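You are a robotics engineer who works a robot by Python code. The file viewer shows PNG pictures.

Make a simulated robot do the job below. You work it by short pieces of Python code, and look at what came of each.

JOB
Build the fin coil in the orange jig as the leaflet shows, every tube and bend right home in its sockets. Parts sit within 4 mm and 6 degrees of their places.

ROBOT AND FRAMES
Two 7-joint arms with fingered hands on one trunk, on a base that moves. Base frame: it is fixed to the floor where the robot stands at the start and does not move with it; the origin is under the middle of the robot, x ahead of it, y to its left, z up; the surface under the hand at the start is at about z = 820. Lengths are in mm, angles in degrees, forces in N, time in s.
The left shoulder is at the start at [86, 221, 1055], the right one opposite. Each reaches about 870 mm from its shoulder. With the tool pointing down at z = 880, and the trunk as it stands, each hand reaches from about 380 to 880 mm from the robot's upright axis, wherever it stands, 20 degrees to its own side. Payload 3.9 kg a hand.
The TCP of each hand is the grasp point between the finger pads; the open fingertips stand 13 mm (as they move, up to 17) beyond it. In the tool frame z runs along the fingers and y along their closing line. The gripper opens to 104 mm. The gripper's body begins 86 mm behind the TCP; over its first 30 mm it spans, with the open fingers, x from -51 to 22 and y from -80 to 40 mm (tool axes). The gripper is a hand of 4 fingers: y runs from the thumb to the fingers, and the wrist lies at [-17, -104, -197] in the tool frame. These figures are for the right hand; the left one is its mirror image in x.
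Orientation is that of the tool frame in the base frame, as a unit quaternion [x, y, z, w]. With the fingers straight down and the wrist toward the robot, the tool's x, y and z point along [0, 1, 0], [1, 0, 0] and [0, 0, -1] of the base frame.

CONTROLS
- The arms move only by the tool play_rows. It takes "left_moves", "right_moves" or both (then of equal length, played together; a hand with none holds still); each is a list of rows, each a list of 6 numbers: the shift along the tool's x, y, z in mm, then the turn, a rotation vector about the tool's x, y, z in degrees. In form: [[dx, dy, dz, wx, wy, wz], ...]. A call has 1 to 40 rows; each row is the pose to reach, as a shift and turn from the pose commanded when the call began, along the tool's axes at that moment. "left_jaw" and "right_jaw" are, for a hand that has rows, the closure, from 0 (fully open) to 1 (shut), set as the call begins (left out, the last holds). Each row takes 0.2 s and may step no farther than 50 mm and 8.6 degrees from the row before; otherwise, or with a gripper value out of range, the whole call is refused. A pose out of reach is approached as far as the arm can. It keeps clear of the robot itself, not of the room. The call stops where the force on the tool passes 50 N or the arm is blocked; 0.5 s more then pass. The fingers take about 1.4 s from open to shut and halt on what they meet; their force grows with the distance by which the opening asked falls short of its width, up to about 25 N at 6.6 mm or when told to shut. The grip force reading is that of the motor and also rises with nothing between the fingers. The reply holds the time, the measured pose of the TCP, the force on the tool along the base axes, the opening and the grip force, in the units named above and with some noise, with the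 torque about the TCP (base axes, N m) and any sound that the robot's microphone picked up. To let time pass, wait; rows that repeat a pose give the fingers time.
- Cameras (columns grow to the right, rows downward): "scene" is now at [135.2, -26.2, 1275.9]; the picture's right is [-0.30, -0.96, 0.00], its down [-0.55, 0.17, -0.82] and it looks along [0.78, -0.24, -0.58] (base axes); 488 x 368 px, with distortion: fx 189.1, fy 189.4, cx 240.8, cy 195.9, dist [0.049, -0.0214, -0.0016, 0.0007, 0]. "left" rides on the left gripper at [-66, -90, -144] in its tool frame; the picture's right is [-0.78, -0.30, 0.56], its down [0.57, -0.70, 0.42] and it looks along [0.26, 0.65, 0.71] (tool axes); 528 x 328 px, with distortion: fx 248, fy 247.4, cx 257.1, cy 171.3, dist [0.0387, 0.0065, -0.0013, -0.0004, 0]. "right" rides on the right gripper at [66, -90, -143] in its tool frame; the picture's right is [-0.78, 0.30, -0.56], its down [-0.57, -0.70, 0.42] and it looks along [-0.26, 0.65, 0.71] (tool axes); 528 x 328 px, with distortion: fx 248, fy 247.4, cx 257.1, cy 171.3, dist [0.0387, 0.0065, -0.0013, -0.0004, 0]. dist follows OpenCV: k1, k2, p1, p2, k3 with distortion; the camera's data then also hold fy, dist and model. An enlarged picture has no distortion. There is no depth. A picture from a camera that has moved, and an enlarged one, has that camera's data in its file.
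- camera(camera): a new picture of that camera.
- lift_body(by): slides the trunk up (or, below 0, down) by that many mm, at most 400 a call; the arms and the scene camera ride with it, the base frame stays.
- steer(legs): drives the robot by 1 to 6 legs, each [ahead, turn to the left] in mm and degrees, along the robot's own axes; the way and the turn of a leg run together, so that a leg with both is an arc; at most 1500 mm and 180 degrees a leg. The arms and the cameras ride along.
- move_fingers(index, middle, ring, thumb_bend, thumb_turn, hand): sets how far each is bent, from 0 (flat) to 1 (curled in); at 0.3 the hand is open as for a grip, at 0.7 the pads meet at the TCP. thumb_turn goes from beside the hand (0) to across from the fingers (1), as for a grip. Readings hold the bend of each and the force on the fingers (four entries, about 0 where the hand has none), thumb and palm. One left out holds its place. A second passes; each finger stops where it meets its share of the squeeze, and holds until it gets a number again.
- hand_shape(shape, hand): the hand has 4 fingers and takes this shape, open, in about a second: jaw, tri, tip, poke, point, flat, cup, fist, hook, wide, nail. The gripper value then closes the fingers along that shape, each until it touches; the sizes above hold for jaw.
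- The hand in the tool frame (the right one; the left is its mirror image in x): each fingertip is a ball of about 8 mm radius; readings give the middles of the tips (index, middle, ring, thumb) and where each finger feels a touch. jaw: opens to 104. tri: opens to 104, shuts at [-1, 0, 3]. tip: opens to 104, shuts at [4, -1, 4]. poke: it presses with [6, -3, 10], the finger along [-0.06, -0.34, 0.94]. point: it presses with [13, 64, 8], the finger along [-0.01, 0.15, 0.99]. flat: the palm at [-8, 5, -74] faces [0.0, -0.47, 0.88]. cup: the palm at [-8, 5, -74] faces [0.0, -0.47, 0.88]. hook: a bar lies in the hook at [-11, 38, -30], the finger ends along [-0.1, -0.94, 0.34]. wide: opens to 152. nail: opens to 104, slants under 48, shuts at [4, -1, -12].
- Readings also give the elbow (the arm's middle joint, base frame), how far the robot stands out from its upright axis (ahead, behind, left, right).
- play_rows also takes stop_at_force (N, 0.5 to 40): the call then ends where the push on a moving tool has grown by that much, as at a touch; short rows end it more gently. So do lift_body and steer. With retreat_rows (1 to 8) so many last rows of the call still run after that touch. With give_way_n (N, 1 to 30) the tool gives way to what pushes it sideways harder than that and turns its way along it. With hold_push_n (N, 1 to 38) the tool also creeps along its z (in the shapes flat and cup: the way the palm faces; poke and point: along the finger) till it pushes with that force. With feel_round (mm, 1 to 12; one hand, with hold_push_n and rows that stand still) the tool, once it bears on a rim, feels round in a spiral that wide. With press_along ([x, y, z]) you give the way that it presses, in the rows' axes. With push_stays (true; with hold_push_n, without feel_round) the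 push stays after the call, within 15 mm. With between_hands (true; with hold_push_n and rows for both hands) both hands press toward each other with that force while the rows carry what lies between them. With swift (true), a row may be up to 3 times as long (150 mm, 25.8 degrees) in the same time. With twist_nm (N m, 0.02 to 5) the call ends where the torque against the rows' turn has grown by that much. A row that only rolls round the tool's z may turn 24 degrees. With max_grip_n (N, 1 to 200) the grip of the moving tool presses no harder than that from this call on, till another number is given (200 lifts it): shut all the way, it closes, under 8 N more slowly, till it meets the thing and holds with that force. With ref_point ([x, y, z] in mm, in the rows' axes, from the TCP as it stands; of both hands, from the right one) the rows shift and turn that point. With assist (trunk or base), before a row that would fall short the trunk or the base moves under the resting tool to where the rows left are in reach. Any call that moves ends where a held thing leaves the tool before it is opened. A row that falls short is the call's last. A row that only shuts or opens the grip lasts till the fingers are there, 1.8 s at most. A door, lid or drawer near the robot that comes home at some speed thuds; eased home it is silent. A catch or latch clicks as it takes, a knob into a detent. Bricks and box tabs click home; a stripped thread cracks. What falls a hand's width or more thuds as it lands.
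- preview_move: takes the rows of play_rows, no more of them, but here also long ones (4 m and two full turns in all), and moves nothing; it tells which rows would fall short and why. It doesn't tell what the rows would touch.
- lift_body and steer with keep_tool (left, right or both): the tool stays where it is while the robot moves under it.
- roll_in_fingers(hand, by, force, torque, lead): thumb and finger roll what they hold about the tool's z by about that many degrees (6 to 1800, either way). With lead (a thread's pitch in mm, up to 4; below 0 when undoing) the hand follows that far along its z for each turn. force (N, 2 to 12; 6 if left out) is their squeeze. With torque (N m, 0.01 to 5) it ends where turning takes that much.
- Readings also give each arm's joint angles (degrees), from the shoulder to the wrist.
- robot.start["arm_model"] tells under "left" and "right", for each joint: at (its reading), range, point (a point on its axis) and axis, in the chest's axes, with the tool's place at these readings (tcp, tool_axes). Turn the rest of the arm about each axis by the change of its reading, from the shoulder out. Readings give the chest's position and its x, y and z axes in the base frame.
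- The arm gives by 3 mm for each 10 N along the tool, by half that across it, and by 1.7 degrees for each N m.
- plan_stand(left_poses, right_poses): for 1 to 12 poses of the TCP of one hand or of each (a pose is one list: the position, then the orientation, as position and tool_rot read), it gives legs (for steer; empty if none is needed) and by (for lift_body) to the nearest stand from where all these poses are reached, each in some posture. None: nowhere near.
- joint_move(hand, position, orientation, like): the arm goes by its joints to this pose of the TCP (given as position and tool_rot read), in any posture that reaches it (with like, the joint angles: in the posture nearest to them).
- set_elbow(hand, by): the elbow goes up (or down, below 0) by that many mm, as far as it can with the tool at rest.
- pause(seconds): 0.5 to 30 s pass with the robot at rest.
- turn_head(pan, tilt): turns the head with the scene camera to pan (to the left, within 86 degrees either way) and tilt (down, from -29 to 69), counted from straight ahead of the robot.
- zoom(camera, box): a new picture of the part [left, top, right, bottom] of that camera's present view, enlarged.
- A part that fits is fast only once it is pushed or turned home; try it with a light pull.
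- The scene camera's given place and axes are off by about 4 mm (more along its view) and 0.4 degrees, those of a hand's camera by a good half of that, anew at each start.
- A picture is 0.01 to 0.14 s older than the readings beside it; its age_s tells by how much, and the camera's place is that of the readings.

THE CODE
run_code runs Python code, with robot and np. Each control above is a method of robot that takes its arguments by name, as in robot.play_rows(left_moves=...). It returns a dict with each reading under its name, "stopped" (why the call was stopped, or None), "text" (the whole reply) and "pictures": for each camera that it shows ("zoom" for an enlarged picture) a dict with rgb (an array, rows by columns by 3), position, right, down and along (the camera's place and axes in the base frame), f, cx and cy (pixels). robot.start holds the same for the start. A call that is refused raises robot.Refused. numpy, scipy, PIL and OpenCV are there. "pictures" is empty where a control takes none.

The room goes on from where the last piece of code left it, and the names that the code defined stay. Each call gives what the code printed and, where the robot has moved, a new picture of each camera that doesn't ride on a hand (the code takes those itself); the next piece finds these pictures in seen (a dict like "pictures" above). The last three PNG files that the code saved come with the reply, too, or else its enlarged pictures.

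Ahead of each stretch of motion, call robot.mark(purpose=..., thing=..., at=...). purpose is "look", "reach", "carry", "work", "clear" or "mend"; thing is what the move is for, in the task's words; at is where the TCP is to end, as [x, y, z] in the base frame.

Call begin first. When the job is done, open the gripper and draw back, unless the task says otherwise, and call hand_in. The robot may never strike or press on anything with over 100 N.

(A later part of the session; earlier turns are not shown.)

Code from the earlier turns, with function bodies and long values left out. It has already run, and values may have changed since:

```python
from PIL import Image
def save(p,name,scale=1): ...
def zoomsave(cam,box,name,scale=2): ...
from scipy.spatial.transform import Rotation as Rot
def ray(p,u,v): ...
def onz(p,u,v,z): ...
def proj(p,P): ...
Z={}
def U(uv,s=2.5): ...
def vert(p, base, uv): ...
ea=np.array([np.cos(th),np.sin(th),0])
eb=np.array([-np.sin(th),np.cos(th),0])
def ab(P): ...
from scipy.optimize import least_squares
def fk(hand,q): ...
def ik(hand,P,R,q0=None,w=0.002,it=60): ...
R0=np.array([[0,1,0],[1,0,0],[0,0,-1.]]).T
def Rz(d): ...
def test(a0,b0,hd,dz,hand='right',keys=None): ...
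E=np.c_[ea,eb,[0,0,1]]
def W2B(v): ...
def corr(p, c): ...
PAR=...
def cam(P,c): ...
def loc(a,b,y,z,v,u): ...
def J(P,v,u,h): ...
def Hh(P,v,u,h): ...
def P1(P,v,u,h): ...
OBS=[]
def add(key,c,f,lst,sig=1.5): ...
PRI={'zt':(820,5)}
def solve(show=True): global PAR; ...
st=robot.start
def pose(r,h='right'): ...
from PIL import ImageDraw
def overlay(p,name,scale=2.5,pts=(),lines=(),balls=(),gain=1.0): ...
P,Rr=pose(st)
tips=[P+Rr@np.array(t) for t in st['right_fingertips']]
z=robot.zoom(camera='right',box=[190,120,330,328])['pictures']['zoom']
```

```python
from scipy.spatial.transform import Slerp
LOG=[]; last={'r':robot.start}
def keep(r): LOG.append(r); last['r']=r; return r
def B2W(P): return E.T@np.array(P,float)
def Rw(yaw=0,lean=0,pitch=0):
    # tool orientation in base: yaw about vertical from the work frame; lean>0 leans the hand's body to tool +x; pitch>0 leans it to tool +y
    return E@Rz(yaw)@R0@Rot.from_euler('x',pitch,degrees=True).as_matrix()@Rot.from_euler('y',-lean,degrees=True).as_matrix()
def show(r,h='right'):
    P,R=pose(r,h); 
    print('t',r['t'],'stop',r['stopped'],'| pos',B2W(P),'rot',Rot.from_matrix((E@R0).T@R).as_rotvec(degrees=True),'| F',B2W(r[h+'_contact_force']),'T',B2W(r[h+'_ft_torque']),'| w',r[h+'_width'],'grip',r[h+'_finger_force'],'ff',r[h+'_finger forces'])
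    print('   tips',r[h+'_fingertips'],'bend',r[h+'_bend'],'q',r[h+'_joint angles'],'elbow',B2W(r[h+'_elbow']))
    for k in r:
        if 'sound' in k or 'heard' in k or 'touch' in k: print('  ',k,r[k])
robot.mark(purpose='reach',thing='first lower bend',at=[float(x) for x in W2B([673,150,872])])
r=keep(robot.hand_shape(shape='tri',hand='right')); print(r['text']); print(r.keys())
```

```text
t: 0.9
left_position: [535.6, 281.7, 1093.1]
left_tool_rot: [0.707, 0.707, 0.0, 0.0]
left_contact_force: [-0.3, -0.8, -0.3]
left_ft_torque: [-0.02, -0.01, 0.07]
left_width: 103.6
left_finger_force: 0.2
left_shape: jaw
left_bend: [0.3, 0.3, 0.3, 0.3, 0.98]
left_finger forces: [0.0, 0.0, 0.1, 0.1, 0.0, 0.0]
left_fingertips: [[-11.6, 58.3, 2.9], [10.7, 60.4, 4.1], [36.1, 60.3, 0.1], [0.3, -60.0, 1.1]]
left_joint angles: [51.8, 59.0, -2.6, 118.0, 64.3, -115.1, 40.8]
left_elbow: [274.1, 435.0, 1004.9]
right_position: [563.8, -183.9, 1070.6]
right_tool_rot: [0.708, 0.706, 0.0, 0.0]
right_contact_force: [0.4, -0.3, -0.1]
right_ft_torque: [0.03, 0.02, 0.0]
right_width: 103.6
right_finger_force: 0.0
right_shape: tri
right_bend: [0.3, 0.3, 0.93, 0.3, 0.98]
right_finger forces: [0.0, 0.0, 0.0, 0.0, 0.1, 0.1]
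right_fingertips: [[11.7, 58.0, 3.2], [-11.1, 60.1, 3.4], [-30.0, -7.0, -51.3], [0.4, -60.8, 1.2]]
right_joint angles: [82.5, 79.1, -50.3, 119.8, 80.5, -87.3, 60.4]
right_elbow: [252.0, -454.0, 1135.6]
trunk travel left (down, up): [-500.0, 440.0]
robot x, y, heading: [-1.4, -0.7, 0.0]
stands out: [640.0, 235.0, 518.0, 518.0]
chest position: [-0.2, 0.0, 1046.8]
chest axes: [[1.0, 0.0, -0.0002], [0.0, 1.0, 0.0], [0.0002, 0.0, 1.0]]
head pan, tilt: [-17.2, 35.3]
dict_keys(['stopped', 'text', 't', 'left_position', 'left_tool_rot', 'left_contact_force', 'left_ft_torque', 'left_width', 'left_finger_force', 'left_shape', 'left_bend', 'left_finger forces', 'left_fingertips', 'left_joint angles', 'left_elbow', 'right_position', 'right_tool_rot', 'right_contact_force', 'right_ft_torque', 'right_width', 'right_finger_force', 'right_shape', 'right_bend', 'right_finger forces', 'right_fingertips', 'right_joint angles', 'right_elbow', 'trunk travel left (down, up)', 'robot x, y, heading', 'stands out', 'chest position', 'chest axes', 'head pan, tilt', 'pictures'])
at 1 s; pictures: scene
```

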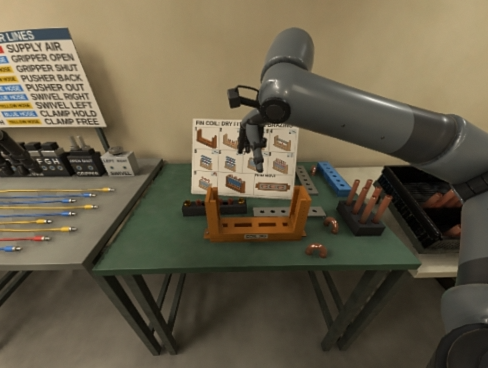

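```python
def path(P0,R0_,wps,v=200,w=35,acc=500,blend=30,vend=0):
    # wps: list of (P_base,R); smooth path sampled at 0.2 s
    Ps=[np.array(P0,float)]+[np.array(p,float) for p,_ in wps]; Rs=Rot.from_matrix([R0_]+[R for _,R in wps]); n=len(wps)
    sl=Slerp(np.arange(n+1),Rs); L=[max(np.linalg.norm(Ps[i+1]-Ps[i]),1e-6) for i in range(n)]
    def lin(t):
        i=min(int(t),n-1); return Ps[i]+(t-i)*(Ps[i+1]-Ps[i])
    ts=np.linspace(0,n,200*n+1); pts=np.array([lin(t) for t in ts])
    for k in range(1,n):
        bl=blend[k-1] if isinstance(blend,(list,tuple)) else blend
        rr=min(bl,0.5*L[k-1] if k>1 else 0.9*L[0],0.5*L[k] if k<n-1 else 0.9*L[k])
        if rr<=0: continue
        t0=k-rr/L[k-1]; t1=k+rr/L[k]; m=(ts>t0)&(ts<t1); tt=ts[m]
        s=np.where(tt<k,0.5*(tt-t0)/(k-t0),0.5+0.5*(tt-k)/(t1-k))[:,None]
        pts[m]=(1-s)**2*lin(t0)+2*s*(1-s)*Ps[k]+s*s*lin(t1)
    rots=sl(ts); ds=np.maximum(np.linalg.norm(np.diff(pts,axis=0),axis=1),np.degrees((rots[:-1].inv()*rots[1:]).magnitude())*v/w)+1e-9
    S=np.r_[0,np.cumsum(ds)]; D=S[-1]; vm=min(v,np.sqrt(acc*D)); ta=vm/acc; Tt=D/vm+ta
    N=max(1,int(np.ceil(Tt/0.2-1e-6))); out=[]
    for k in range(1,N+1):
        t=Tt*k/N; s=0.5*acc*t*t if t<ta else (D-0.5*acc*(Tt-t)**2 if t>Tt-ta else 0.5*vm*ta+vm*(t-ta))
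        u=np.interp(s,S,ts); out.append((np.array([np.interp(u,ts,pts[:,j]) for j in range(3)]),sl(min(u,n)).as_matrix()))
    return out
def torows(P0,R0_,seq): return [[round(float(x),3) for x in np.r_[R0_.T@(P-P0),Rot.from_matrix(R0_.T@R).as_rotvec(degrees=True)]] for P,R in seq]
def plan(wps,h='right',**kw):
    P0,Rc=pose(last['r'],h); return torows(P0,Rc,path(P0,Rc,[(W2B(p),R) for p,R in wps],**kw))
def go(wps,h='right',jaw=None,hold=0,opts={},quiet=False,**kw):
    rows=plan(wps,h,**kw); rows+= [rows[-1]]*hold
    a={h+'_moves':rows}; 
    if jaw is not None: a[h+'_jaw']=jaw
    r=keep(robot.play_rows(**a,**opts))
    if not quiet: show(r,h)
    return r
def pre(wps,h='right',**kw):
    rows=plan(wps,h,**kw); r=robot.preview_move(**{h+'_moves':rows}); print(len(rows),'rows:',r['text']); return r
def mark(purpose,thing,at): robot.mark(purpose=purpose,thing=thing,at=[round(float(x),1) for x in W2B(at)])
print(B2W(pose(last['r'])[0]))
S_=B2W(Hh(PAR,0,'-1.5*P','hs')); print(S_)
wps=[((660,25,985),Rw(2.3)),((S_[0],S_[1],905),Rw(2.3))]
pre(wps)
```

```text
[ 592.55  -23.99 1070.6 ]
[677.97  36.28 874.6 ]
8 rows: every row is in reach
right fingertips at the last pose, as now bent (base frame): [[721.0, -151.0, 902.0], [717.0, -174.0, 901.0], [648.0, -177.0, 956.0], [603.0, -135.0, 904.0]]
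at 1 s; pictures: scene
```

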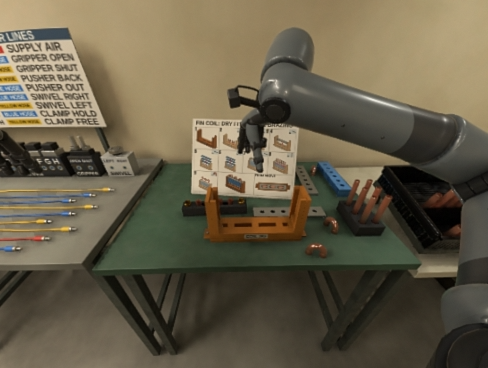

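```python
mark('reach','first lower bend',wps[-1][0])
r=go(wps,jaw=0.58)
MOUNT={'right':[],'left':[]}
def hc(h='right'):
    p=robot.camera(camera=h)['pictures'][h]; P,R=pose(last['r'],h)
    MOUNT[h].append((R.T@(p['position']-P),R.T@np.c_[p['right'],p['down'],p['along']])); return p
def zat(c,P,half,aspect=None):
    # zoom on base point P, half = half width in native px
    p=robot.camera(camera=c)['pictures'][c]; u,v=proj(p,P)[0]; H,Wd=p['rgb'].shape[:2]; hv=half*H/Wd
    u=np.clip(u,half,Wd-half); v=np.clip(v,hv,H-hv)
    return robot.zoom(camera=c,box=[int(u-half),int(v-hv),int(u+half),int(v+hv)])['pictures']['zoom']
def circ(P,r,n=(0,0,1)):
    n=np.array(n,float); e1=np.cross(n,[1,0,0.01]); e1/=np.linalg.norm(e1); e2=np.cross(n,e1)/np.linalg.norm(n)
    return [P+r*(np.cos(t)*e1+np.sin(t)*e2) for t in np.linspace(0,2*np.pi,40)]
def tipsB(h='right'):
    P,R=pose(last['r'],h); return [P+R@np.array(t) for t in last['r'][h+'_fingertips']]
p=hc(); save(p,'a.png',2)
Z['r4']=zat('right',Hh(PAR,0,-30,'hs'),110)
overlay(corr(Z['r4'],cam(PAR,'right')),'b.png',lines=[circ(Hh(PAR,0,f'{k}*P','hs'),10.2) for k in (-2.5,-1.5,-.5,.5,1.5,2.5)],balls=[(t,7.5) for t in tipsB()],gain=1.3)
```

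```text
t 3.0 stop None | pos [677.22  36.46 904.7 ] rot [-0.14  0.18 -2.42] | F [0.01 0.32 0.  ] T [ 0.02 -0.05  0.  ] | w 43.0 grip 0.1 ff [0.0, 0.0, 0.0, 0.1, 0.0, 0.1]
   tips [[9.2, 30.1, 3.9], [-11.3, 29.6, 4.1], [-29.1, -7.3, -54.3], [0.7, -30.2, 2.8]] bend [0.53, 0.53, 0.95, 0.54, 1.0] q [75.3, 59.4, -67.8, 104.6, 55.1, -79.8, 77.2] elbow [ 414.23 -297.65 1066.7 ]
at 3 s; pictures: scene, a.png, b.png
```

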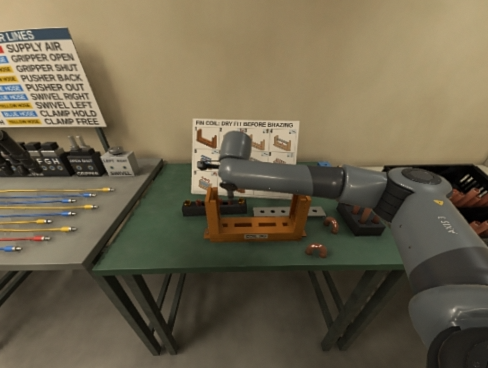

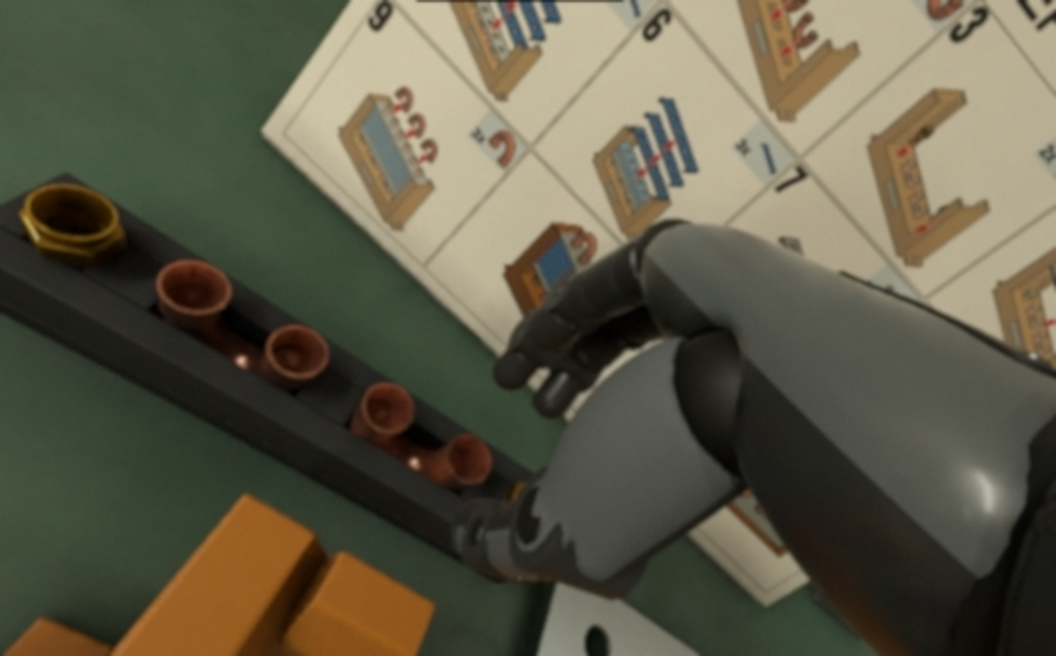

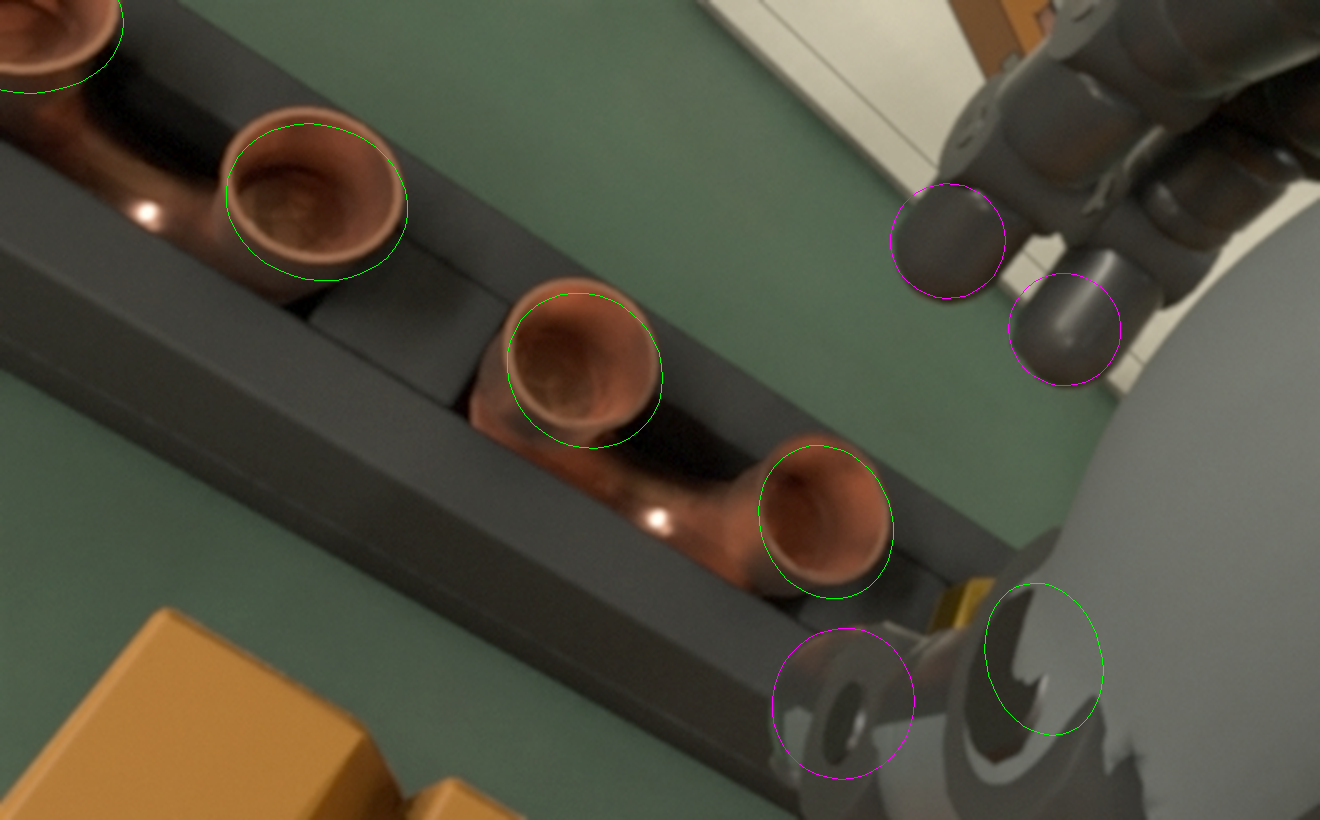

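```python
def FX(P,*xyz): return np.array(xyz)
add('r4','right',Hh,[((313,185.5),0,'.5*P','hs'),((581.5,355),0,'-.5*P','hs'),((823.5,510),0,'-1.5*P','hs')],3)
add('r4','right',J,[((165,605),'W','Lh','H2'),((453,776),'W','wi','H2')],3)
t=tipsB(); add('r4','right',FX,[((949,245),*t[0]),((1066,333),*t[1])],4)
Z['r5']=robot.zoom(camera='right',box=[0,70,176,180])['pictures']['zoom']; save(Z['r5'],'a.png',2.5)
z=robot.zoom(camera='scene',box=[236,120,282,155])['pictures']['zoom']; 
z=robot.zoom(camera='right',box=[410,10,528,150])['pictures']['zoom']; save(z,'b.png',2)
solve()
```

```text
ja=569.24(1.6) jb=-42.99(0.8) jy=-0.23(0.2) zt=818.56(1.9) W=35.79(0.1) Lh=139.90(0.6) H1=36.71(0.4) H2=156.36(0.9) sw=8.48(0.1) ri=112.32(0.5) wi=126.48(0.6) rw=26.38(0.4) P=37.90(0.2) ha=679.89(1.5) hb=93.41(0.9) hy=2.38(0.3) hs=52.37(0.7) pa=661.75(1.5) pb=-172.49(1.2) py=-0.29(0.2) ph=11.47(0.5) pL=125.77(0.6) pW=24.93(0.3) scene0=-0.61(1.4) scene1=2.36(1.3) scene2=1.02(3.5) scene3=0.02(0.1) scene4=-0.10(0.1) scene5=0.13(0.1) right0=-0.09(0.4) right1=0.34(0.5) right2=4.89(2.7) right3=0.02(0.1) right4=-0.11(0.1) right5=0.18(0.1) left0=0.00(1.7) left1=0.00(1.7) left2=0.00(2.7) left3=0.00(0.2) left4=0.00(0.2) left5=0.00(0.2)
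rms 0.9084131288353128
jigL ['-sw', '2.5*P+sw', 'H1'] [-3.08 -0.45]
r2 ['-rw', 'ri', 'H1'] [-2.84  1.23]
r2 ['sw', '1.5*P+sw', 'H1'] [2.51 1.06]
at 3 s; pictures: a.png, b.png
```

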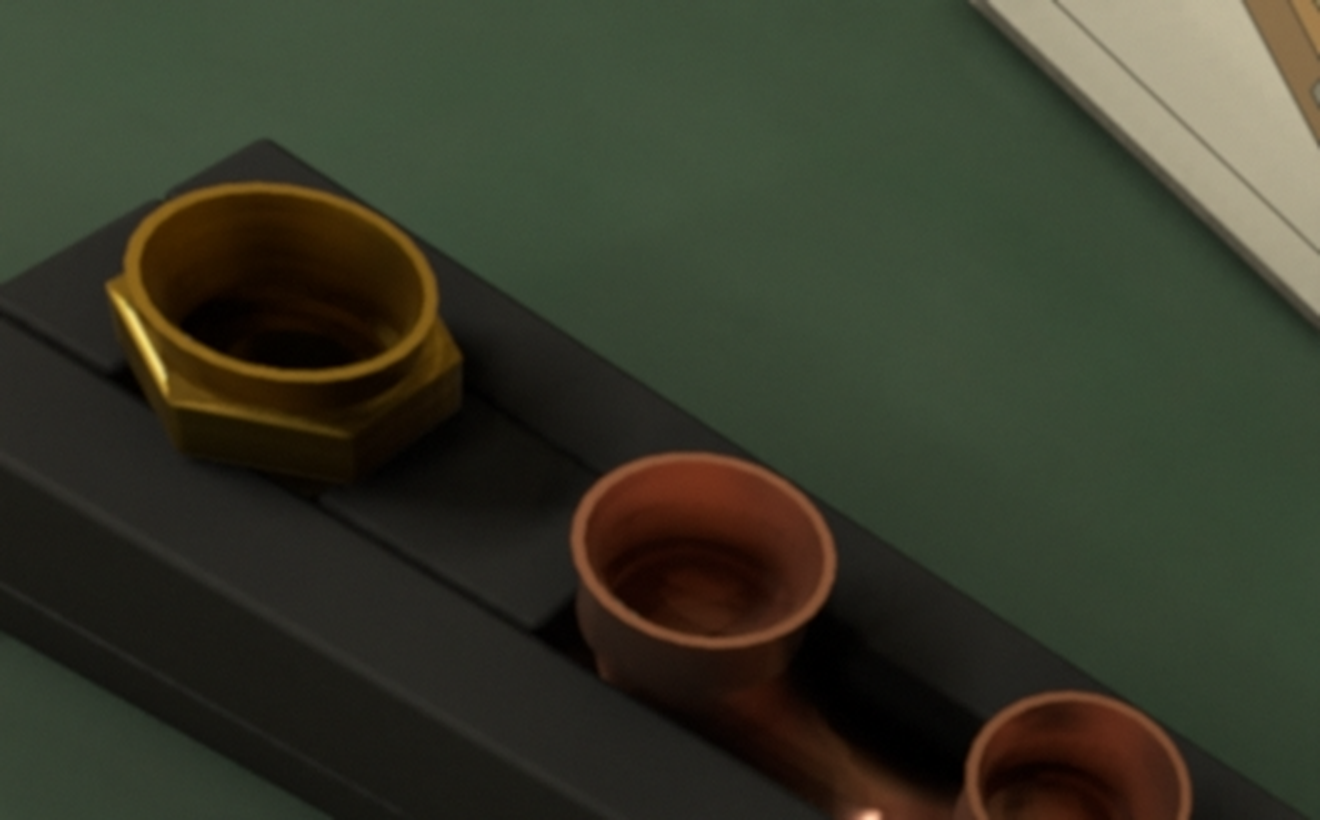

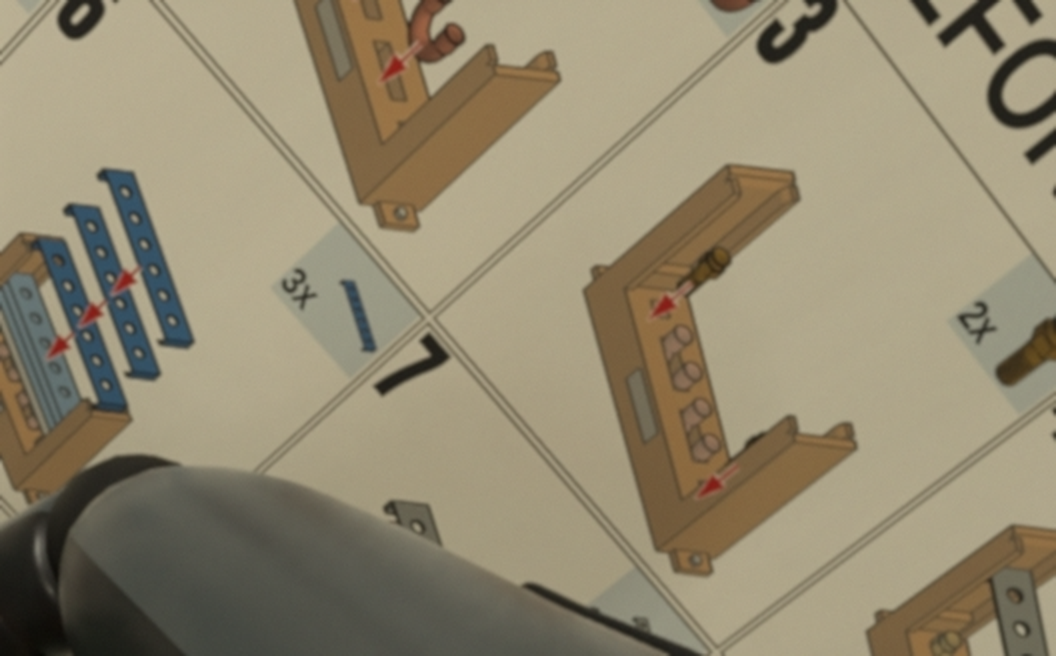

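```python
add('r5','right',Hh,[((704,550),0,'1.5*P','hs')],4)
z=robot.zoom(camera='scene',box=[225,130,285,176])['pictures']['zoom']; Z['s_t0']=z
P_,R_=pose(robot.start); t0=[P_+R_@np.array(t) for t in robot.start['right_fingertips']]
add('s_t0','scene',FX,[((246*1.25,349*1.25),*t0[0]),((371*1.25,337*1.25),*t0[1])],4)
z=robot.zoom(camera='right',box=[190,120,330,328])['pictures']['zoom']; z=dict(z); 
for k in ('position','right','down','along'): z[k]=Z['r1'][k]
Z['r_t0']=z
add('r_t0','right',FX,[((678,153),*t0[0]),((757,211),*t0[1])],2.5)
solve()
Z['s1']=robot.zoom(camera='scene',box=[200,170,264,218])['pictures']['zoom']
overlay(corr(Z['s1'],cam(PAR,'scene')),'a.png',lines=[circ(Hh(PAR,0,f'{k}*P','hs'),10.2) for k in (-2.5,-1.5,-.5)],balls=[(t,7.3) for t in tipsB()],gain=1.6)
```

```text
ja=567.44(1.0) jb=-41.83(0.5) jy=-0.07(0.2) zt=821.65(1.3) W=35.81(0.1) Lh=139.70(0.6) H1=36.60(0.4) H2=155.94(0.9) sw=8.47(0.1) ri=112.14(0.5) wi=126.26(0.5) rw=26.37(0.4) P=37.86(0.2) ha=677.71(1.0) hb=94.83(0.5) hy=2.45(0.3) hs=52.37(0.7) pa=660.19(1.0) pb=-170.87(1.0) py=-0.13(0.2) ph=11.52(0.5) pL=125.60(0.6) pW=24.92(0.2) scene0=-0.28(1.4) scene1=2.05(1.3) scene2=-1.65(2.4) scene3=0.10(0.1) scene4=-0.25(0.1) scene5=0.05(0.1) right0=-0.21(0.3) right1=0.30(0.5) right2=1.53(1.4) right3=0.19(0.1) right4=-0.15(0.0) right5=0.16(0.1) left0=0.00(1.7) left1=0.00(1.7) left2=0.00(2.7) left3=0.00(0.2) left4=0.00(0.2) left5=0.00(0.2)
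rms 0.949522099245547
jigL ['-sw', '2.5*P+sw', 'H1'] [-3.22 -0.46]
jigR ['W', '-ri', 'H2'] [-2.7   0.16]
r2 ['-W', 'ri', 'H1'] [-1.25  2.7 ]
r2 ['-rw', 'ri', 'H1'] [-2.87  1.65]
at 3 s; pictures: a.png
```

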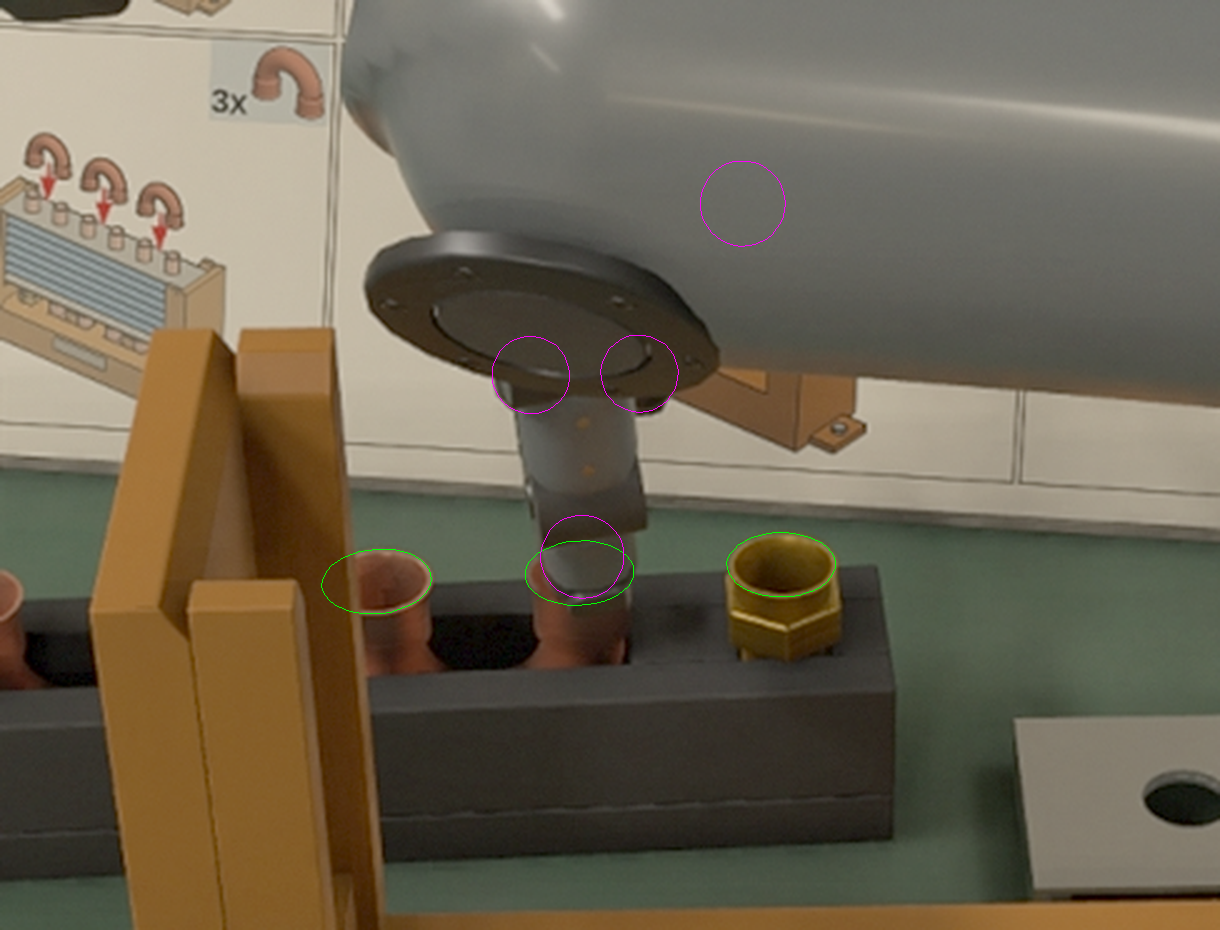

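```python
S_=B2W(Hh(PAR,0,'-1.5*P','hs')); print(S_)
tg=(S_[0]-1.2,S_[1]+1.2,S_[2]-1)
mark('reach','first lower bend',tg)
r=go([(tg,Rw(2.4))],v=60,opts=dict(stop_at_force=8))
def grip(jaw,h='right',n=None,rows=1,**kw):
    a={h+'_moves':[[0]*6]*rows,h+'_jaw':jaw}
    if n is not None: a['max_grip_n']=n
    r=keep(robot.play_rows(**a,**kw)); show(r,h); return r
if r['stopped'] is None:
    r=grip(1.0,n=14)
    print(r['text'][r['text'].find('right_position'):][:900])
    hc(); z=zat('right',pose(r)[0],80); overlay(corr(z,cam(PAR,'right')),'a.png',lines=[circ(Hh(PAR,0,f'{k}*P','hs'),10.2) for k in (-1.5,-.5,.5)],balls=[(t,7.3) for t in tipsB()],gain=1.3)
```

```text
[680.14  38.09 874.02]
t 4.8 stop None | pos [678.52  38.49 873.  ] rot [-0.14  0.18 -2.51] | F [-0.84  0.39  0.1 ] T [-0.02  0.02  0.01] | w 43.0 grip 0.0 ff [0.0, 0.0, 0.0, 0.0, 0.1, 0.0]
   tips [[9.2, 30.1, 3.9], [-11.3, 29.6, 4.1], [-29.1, -7.3, -54.3], [0.7, -30.2, 2.8]] bend [0.53, 0.53, 0.95, 0.54, 1.0] q [72.7, 58.0, -69.3, 104.0, 51.7, -77.7, 78.8] elbow [ 413.08 -296.52 1054.1 ]
t 7.7 stop None | pos [678.88  38.69 872.6 ] rot [-0.23  0.11 -2.51] | F [1.44 0.41 0.  ] T [ 0.04 -0.04  0.02] | w 12.7 grip 10.6 ff [5.3, 4.7, 0.1, 0.0, 7.4, 0.0]
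   tips [[7.6, 12.4, 4.4], [-10.0, 12.1, 4.3], [-29.4, -5.2, -64.0], [0.1, -16.1, 2.3]] bend [0.67, 0.67, 1.0, 0.63, 1.0] q [72.6, 58.0, -69.3, 104.1, 51.6, -77.7, 78.8] elbow [ 413.08 -296.52 1054.1 ]
   right_touch [[3.3, 8.4, 4.0], [-6.6, 7.7, 3.7], None, [0.3, -9.5, 1.7]]
right_position: [663.9, -147.0, 872.6]
right_tool_rot: [0.784, 0.621, 0.002, 0.001]
right_contact_force: [1.5, 0.0, 0.0]
right_mean force: [0.94, -0.15, 0.02]
right_ft_torque: [0.03, -0.05, 0.02]
right_width: 12.7
right_finger_force: 10.6
right_shape: tri
right_bend: [0.67, 0.67, 1.0, 0.63, 1.0]
right_finger forces: [5.3, 4.7, 0.1, 0.0, 7.4, 0.0]
right_fingertips: [[7.6, 12.4, 4.4], [-10.0, 12.1, 4.3], [-29.4, -5.2, -64.0], [0.1, -16.1, 2.3]]
right_touch: [[3.3, 8.4, 4.0], [-6.6, 7.7, 3.7], -, [0.3, -9.5, 1.7]]
right_joint angles: [72.6, 58.0, -69.3, 104.1, 51.6, -77.7, 78.8]
right_elbow: [317.1, -397.5, 1054.1]
right joints allow a turn about the tool's z of: [110.0, -130.0]
trunk travel left (down, up): [-500.0, 440.0]
robot x, y, heading: [-1.4, -0.7, 0.0]
stands out: [714.0, 235.0, 517.0, 464.0]
chest position: [0.2, 0.0, 1046.6]
chest axes: [[1.0, 0.0, -0.0006], [0.0, 1.0, 0.0001],
at 8 s; pictures: scene, a.png
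```

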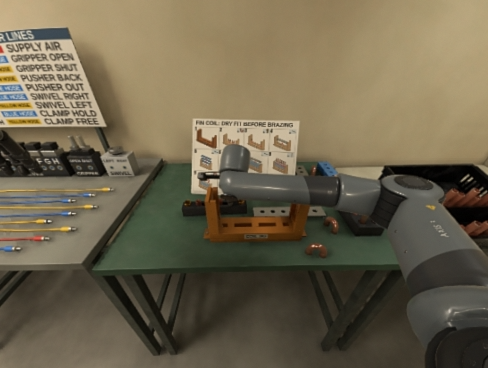

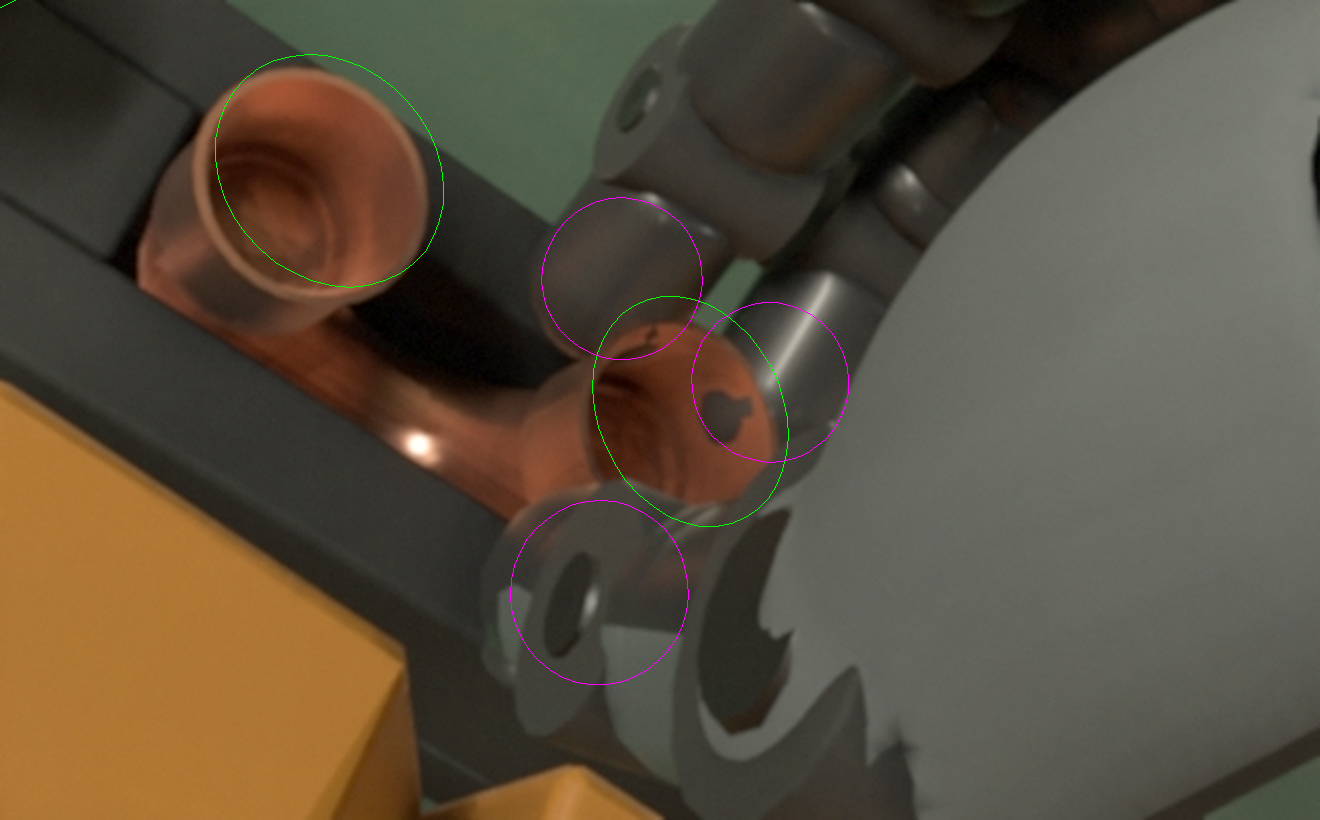

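```python
c=B2W(pose(last['r'])[0]); T_=B2W(J(PAR,0,'.5*P','H1'))
tg=(T_[0],T_[1]+1.0,T_[2]+50)
mark('carry','first lower bend',(T_[0],T_[1]+1.0,873))
r=go([((c[0],c[1],930),Rw(2.4)),((635,-15,932),Rw(1)),((tg[0],tg[1],928),Rw(0)),(tg,Rw(0))],v=110,acc=250,blend=[14,30,14])
def jiglines(P=None):
    P=P or PAR; Ls=[]
    for u0,u1 in (('2.5*P-sw','2.5*P+sw'),('.5*P-sw','1.5*P+sw'),('-1.5*P-sw','-.5*P+sw'),('-2.5*P-sw','-2.5*P+sw')):
        Ls.append([J(P,v,u,'H1') for v,u in (('sw',u0),('sw',u1),('-sw',u1),('-sw',u0),('sw',u0))])
    for s in ('','-'):
        Ls.append([J(P,v,s+u,'H2') for v,u in (('W','ri'),('W','Lh'),('-W','Lh'),('-W','ri'))])
        for sv in ('W','-W'): Ls.append([J(P,sv,s+'ri',h) for h in ('H1','H2')])
    for sv in ('W','-W'): Ls.append([J(P,sv,u,'H1') for u in np.linspace(-112,112,5)])
    return Ls
def T2B(v,h='right'):
    P,R=pose(last['r'],h); return P+R@np.array(v,float)
hc(); Z['r6']=zat('right',T2B((20,0,30)),110)
n_=pose(last['r'])[1][:,2]
overlay(corr(Z['r6'],cam(PAR,'right')),'a.png',lines=jiglines()+[circ(T2B((x,0,-.7)),10.2,n_) for x in (-1,37)],gain=1.3)
Z['s2']=robot.zoom(camera='scene',box=[210,195,274,243])['pictures']['zoom']
overlay(corr(Z['s2'],cam(PAR,'scene')),'b.png',lines=jiglines()+[circ(T2B((x,0,-.7)),10.2,n_) for x in (-1,37)],gain=1.4)
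```

```text
t 10.7 stop None | pos [566.   -20.46 910.4 ] rot [ 0.51 -0.48 -0.06] | F [ 0.26 -0.55 -0.4 ] T [-0.03  0.04 -0.01] | w 10.9 grip 9.6 ff [5.1, 4.3, 0.0, 0.0, 8.1, 0.0]
   tips [[7.6, 12.4, 4.4], [-11.2, 10.4, 3.2], [-30.5, -3.7, -63.2], [1.2, -15.6, 3.1]] bend [0.66, 0.68, 1.0, 0.64, 1.0] q [70.1, 77.4, -63.3, 133.1, 58.3, -86.1, 88.7] elbow [ 365.93 -372.88 1083.3 ]
   right_touch [[3.6, 7.7, 3.5], [-7.6, 7.1, 4.3], None, [-0.7, -9.6, 2.8]]
at 11 s; pictures: scene, a.png, b.png
```

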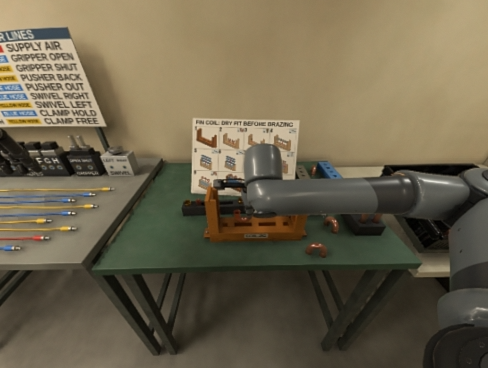

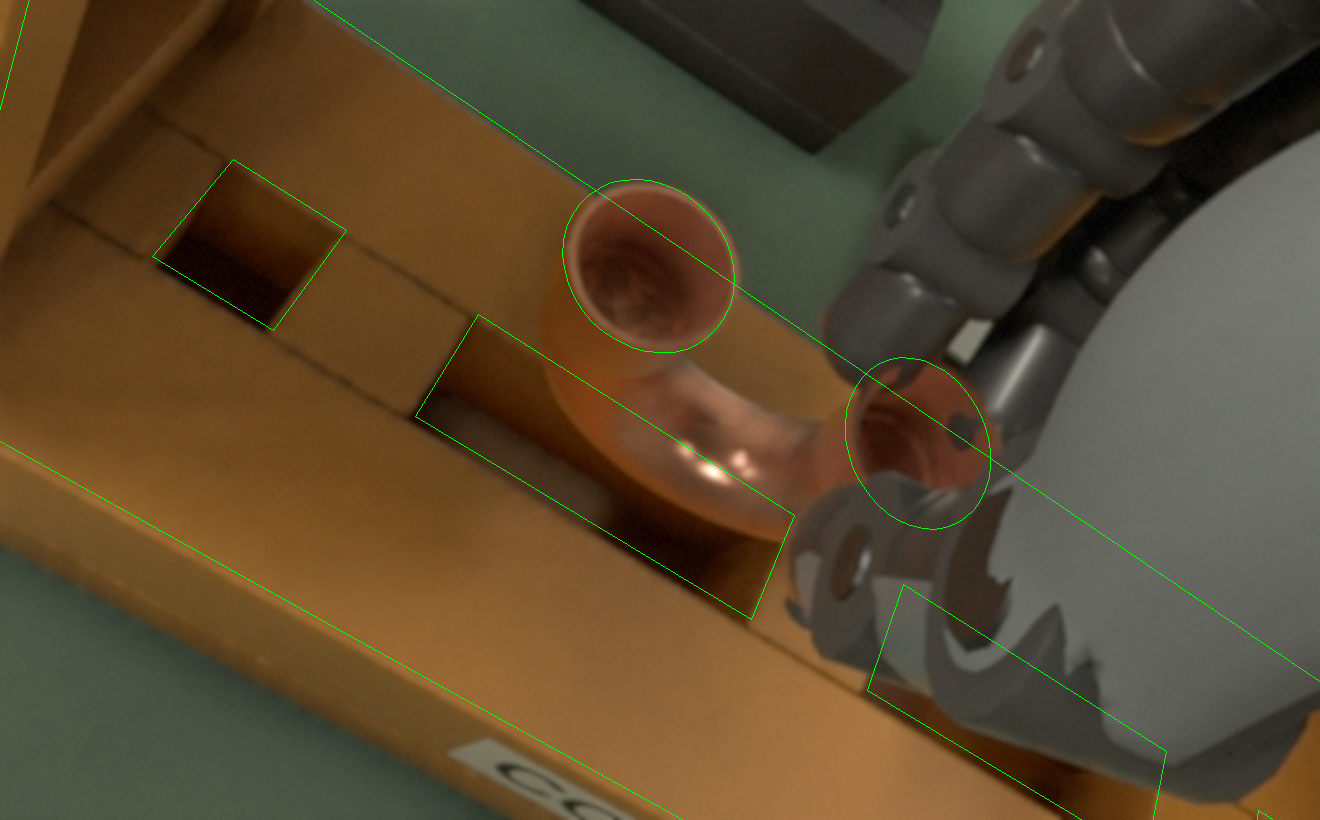

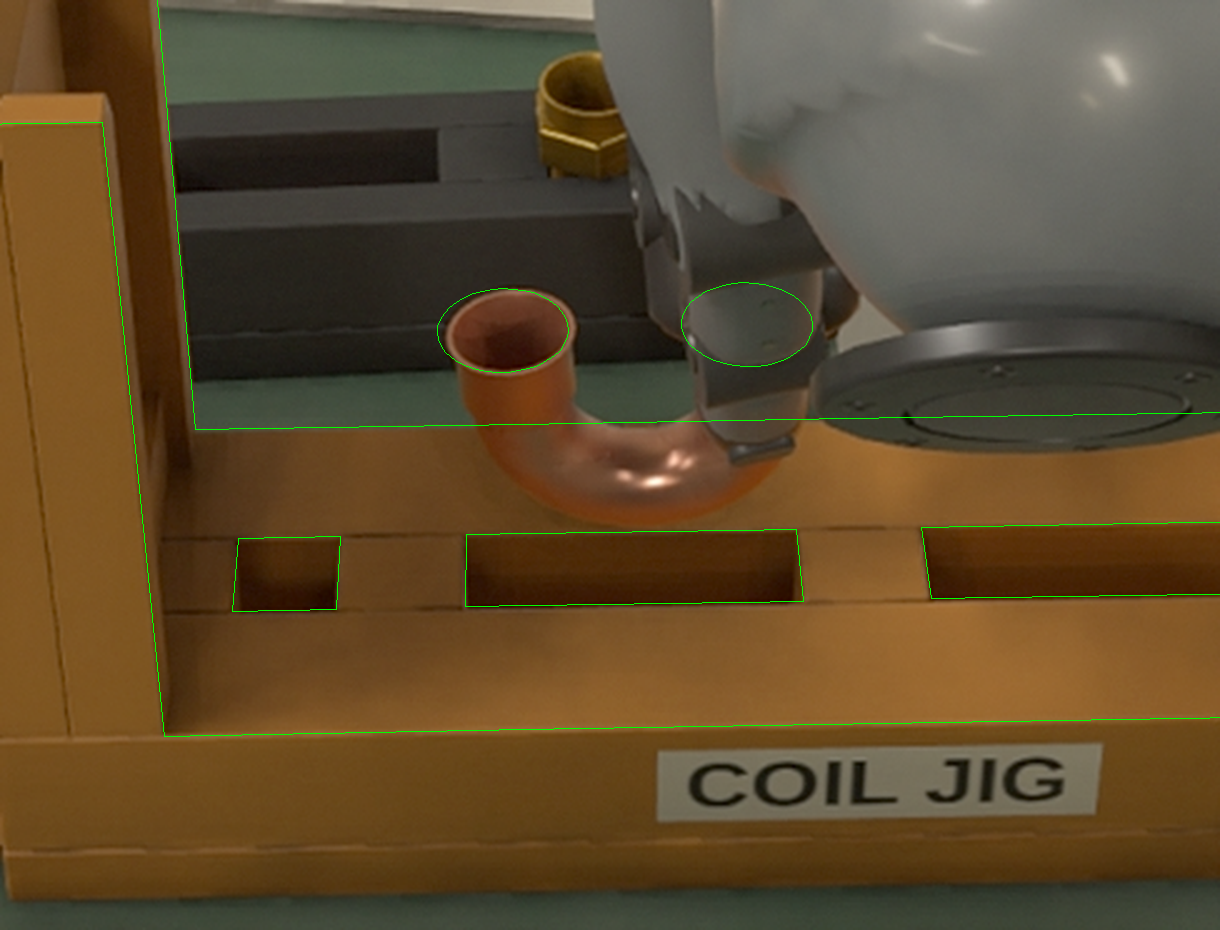

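```python
add('r6','right',J,[((228,160),'sw','2.5*P+sw','H1'),((343,234),'sw','2.5*P-sw','H1'),((273,333),'-sw','2.5*P-sw','H1'),((150,261),'-sw','2.5*P+sw','H1'),((475,317),'sw','1.5*P+sw','H1'),((413,418),'-sw','1.5*P+sw','H1'),((750,624),'-sw','.5*P-sw','H1'),((865,693),'-sw','-.5*P+sw','H1')],3)
solve()
def tri(obs):
    A_=np.zeros((3,3)); b_=np.zeros(3); rs=[]
    for key,c,uv in obs:
        o,d=ray(corr(Z[key],cam(PAR,c)),*U(uv)); M=np.eye(3)-np.outer(d,d); A_+=M; b_+=M@o; rs.append((o,M))
    X=np.linalg.solve(A_,b_); return X,max(np.linalg.norm(M@(X-o)) for o,M in rs)
def B2T(X,h='right'):
    P,R=pose(last['r'],h); return R.T@(X-P)
X,e_=tri([('r6','right',(652,268)),('s2','scene',(511,333))]); print(B2T(X),e_)
def ontool(key,c,uv,zz,h='right'):
    o,d=ray(corr(Z[key],cam(PAR,c)),*U(uv)); o=B2T(o,h); d=pose(last['r'],h)[1].T@d; return o+d*(zz-o[2])/d[2]
print(ontool('r6','right',(927,443),-.5))
```

```text
ja=567.18(0.8) jb=-41.89(0.5) jy=-0.17(0.1) zt=820.66(1.0) W=35.88(0.1) Lh=140.19(0.3) H1=36.77(0.4) H2=156.64(0.6) sw=8.52(0.1) ri=112.54(0.3) wi=126.68(0.3) rw=26.45(0.4) P=38.01(0.1) ha=678.01(0.8) hb=95.06(0.4) hy=2.38(0.2) hs=52.63(0.7) pa=660.04(1.0) pb=-171.52(0.7) py=-0.22(0.2) ph=11.54(0.5) pL=126.06(0.4) pW=25.00(0.2) scene0=-0.97(1.2) scene1=2.05(1.2) scene2=-3.45(1.1) scene3=0.06(0.1) scene4=-0.18(0.1) scene5=0.11(0.1) right0=-0.31(0.3) right1=-0.10(0.4) right2=1.12(1.0) right3=0.11(0.1) right4=-0.14(0.0) right5=0.20(0.1) left0=0.00(1.7) left1=0.00(1.7) left2=0.00(2.7) left3=0.00(0.2) left4=0.00(0.2) left5=0.00(0.2)
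rms 0.9249055410811874
jigL ['-sw', '2.5*P+sw', 'H1'] [-3.35 -0.39]
jigR ['W', '-ri', 'H2'] [-2.58  0.12]
r2 ['-W', 'ri', 'H1'] [-1.09  2.55]
r2 ['-rw', 'ri', 'H1'] [-2.82  1.59]
[36.15  1.45  2.  ] 0.25177649767434274
[-1.87  0.46 -0.5 ]
at 11 s; pictures: none, as the robot has not moved
```

```python
def frame(x,z):
    x=np.array(x,float); x/=np.linalg.norm(x); z=np.array(z,float); z=z-x*(x@z); z/=np.linalg.norm(z); return np.c_[x,np.cross(z,x),z]
def toolfor(Pt,Rt,Pd,Rd):
    R=Rd@Rt.T; return B2W(Pd-R@np.array(Pt)),R
l_,r_=np.array([36.15,1.45,2.0]),np.array([-1.87,.46,-.3])
Pt,Rt=(l_+r_)/2,frame(l_-r_,[0,0,1]); Rd=Rw(PAR['jy'])
w1=toolfor(Pt,Rt,J(PAR,0,'P','hs+27'),Rd); w2=toolfor(Pt,Rt,J(PAR,0,'P','hs-1'),Rd); print(w1[0],w2[0])
mark('carry','first lower bend',w2[0])
r=go([w1,w2],v=40,w=10,blend=3,opts=dict(stop_at_force=5))
def look(P,half=90,c='right',name='a.png',extra=(),gain=1.3,key=None,scale=2.5,jig=True):
    z=zat(c,P,half)
    if key: Z[key]=z
    overlay(corr(z,cam(PAR,c)),name,scale,lines=(jiglines() if jig else [])+list(extra),gain=gain); return z
def sockets(h='hs',r=10.2): return [circ(J(PAR,0,f'{k}*P',h),r) for k in (-2.5,-1.5,-.5,.5,1.5,2.5)]
hc(); look(T2B((20,0,10)),90,extra=sockets());
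```

```text
[566.73 -21.06 900.11] [566.73 -21.06 872.11]
t 13.5 stop None | pos [568.3  -21.27 872.  ] rot [-0.38  3.73 -1.11] | F [-2.98 -0.11  1.7 ] T [-0.01  0.06  0.02] | w 10.9 grip 11.9 ff [4.9, 4.3, 0.1, 0.0, 9.6, 0.0]
   tips [[7.6, 12.4, 4.4], [-11.2, 10.4, 3.2], [-30.5, -3.7, -63.2], [0.2, -15.5, 2.3]] bend [0.67, 0.68, 1.0, 0.64, 1.0] q [63.2, 79.4, -64.8, 134.6, 50.6, -77.8, 91.5] elbow [ 354.78 -388.6  1070.1 ]
   right_touch [[3.8, 8.0, 3.6], [-6.6, 6.7, 2.8], None, [0.2, -10.0, 1.7]]
at 13 s; pictures: scene, a.png
```

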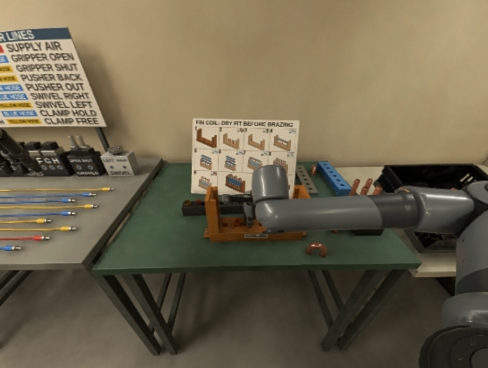

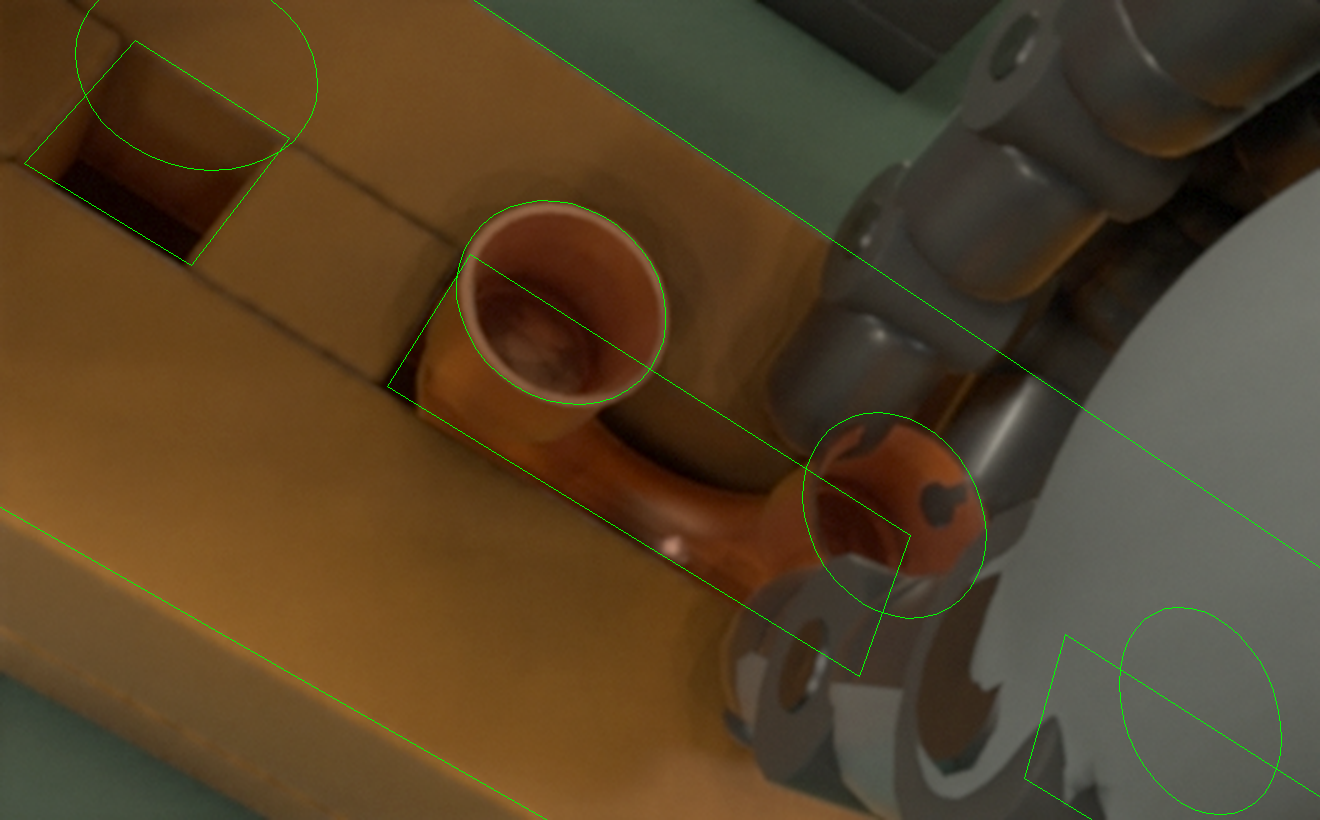

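```python
for t_,R_ in MOUNT['right']: print(t_,Rot.from_matrix(MOUNT['right'][0][1].T@R_).as_rotvec(degrees=True))
c=B2W(pose(last['r'])[0]); Rn=pose(last['r'])[1]
mark('clear','first lower bend',c+[0,0,30])
r=grip(0.62)
S_=B2W(Hh(PAR,0,'1.5*P','hs')); print(S_)
wps=[((c[0],c[1],925),Rw(0)),((675,10,945),Rw(2)),((S_[0]+3,S_[1]+1,935),Rw(2.4)),((S_[0],S_[1]+1,895),Rw(2.4))]
pre(wps)
```

```text
[  66.34  -88.52 -142.51] [ 0.  0. -0.]
[  67.74  -90.79 -143.64] [ 0.04 -0.09  0.06]
[  65.7   -88.19 -142.58] [0.04 0.02 0.08]
[  65.12  -90.06 -143.13] [ 0.14 -0.22 -0.  ]
t 14.9 stop None | pos [568.05 -22.59 871.1 ] rot [-0.38  3.73 -1.11] | F [-0.07 -0.12 -0.3 ] T [ 0.   -0.01 -0.01] | w 39.6 grip 0.0 ff [0.0, 0.0, 0.1, 0.1, 0.1, 0.1]
   tips [[8.9, 27.6, 3.8], [-10.8, 28.5, 4.4], [-29.7, -6.4, -55.0], [0.3, -29.8, 3.3]] bend [0.54, 0.55, 0.96, 0.55, 1.0] q [63.1, 79.4, -64.8, 134.6, 50.4, -77.8, 91.5] elbow [ 354.78 -388.6  1070.1 ]
[675.64 152.03 873.3 ]
11 rows: every row is in reach
right fingertips at the last pose, as now bent (base frame): [[721.0, -33.0, 891.0], [717.0, -52.0, 891.0], [679.0, -63.0, 950.0], [664.0, -28.0, 892.0]]
at 15 s; pictures: scene
```

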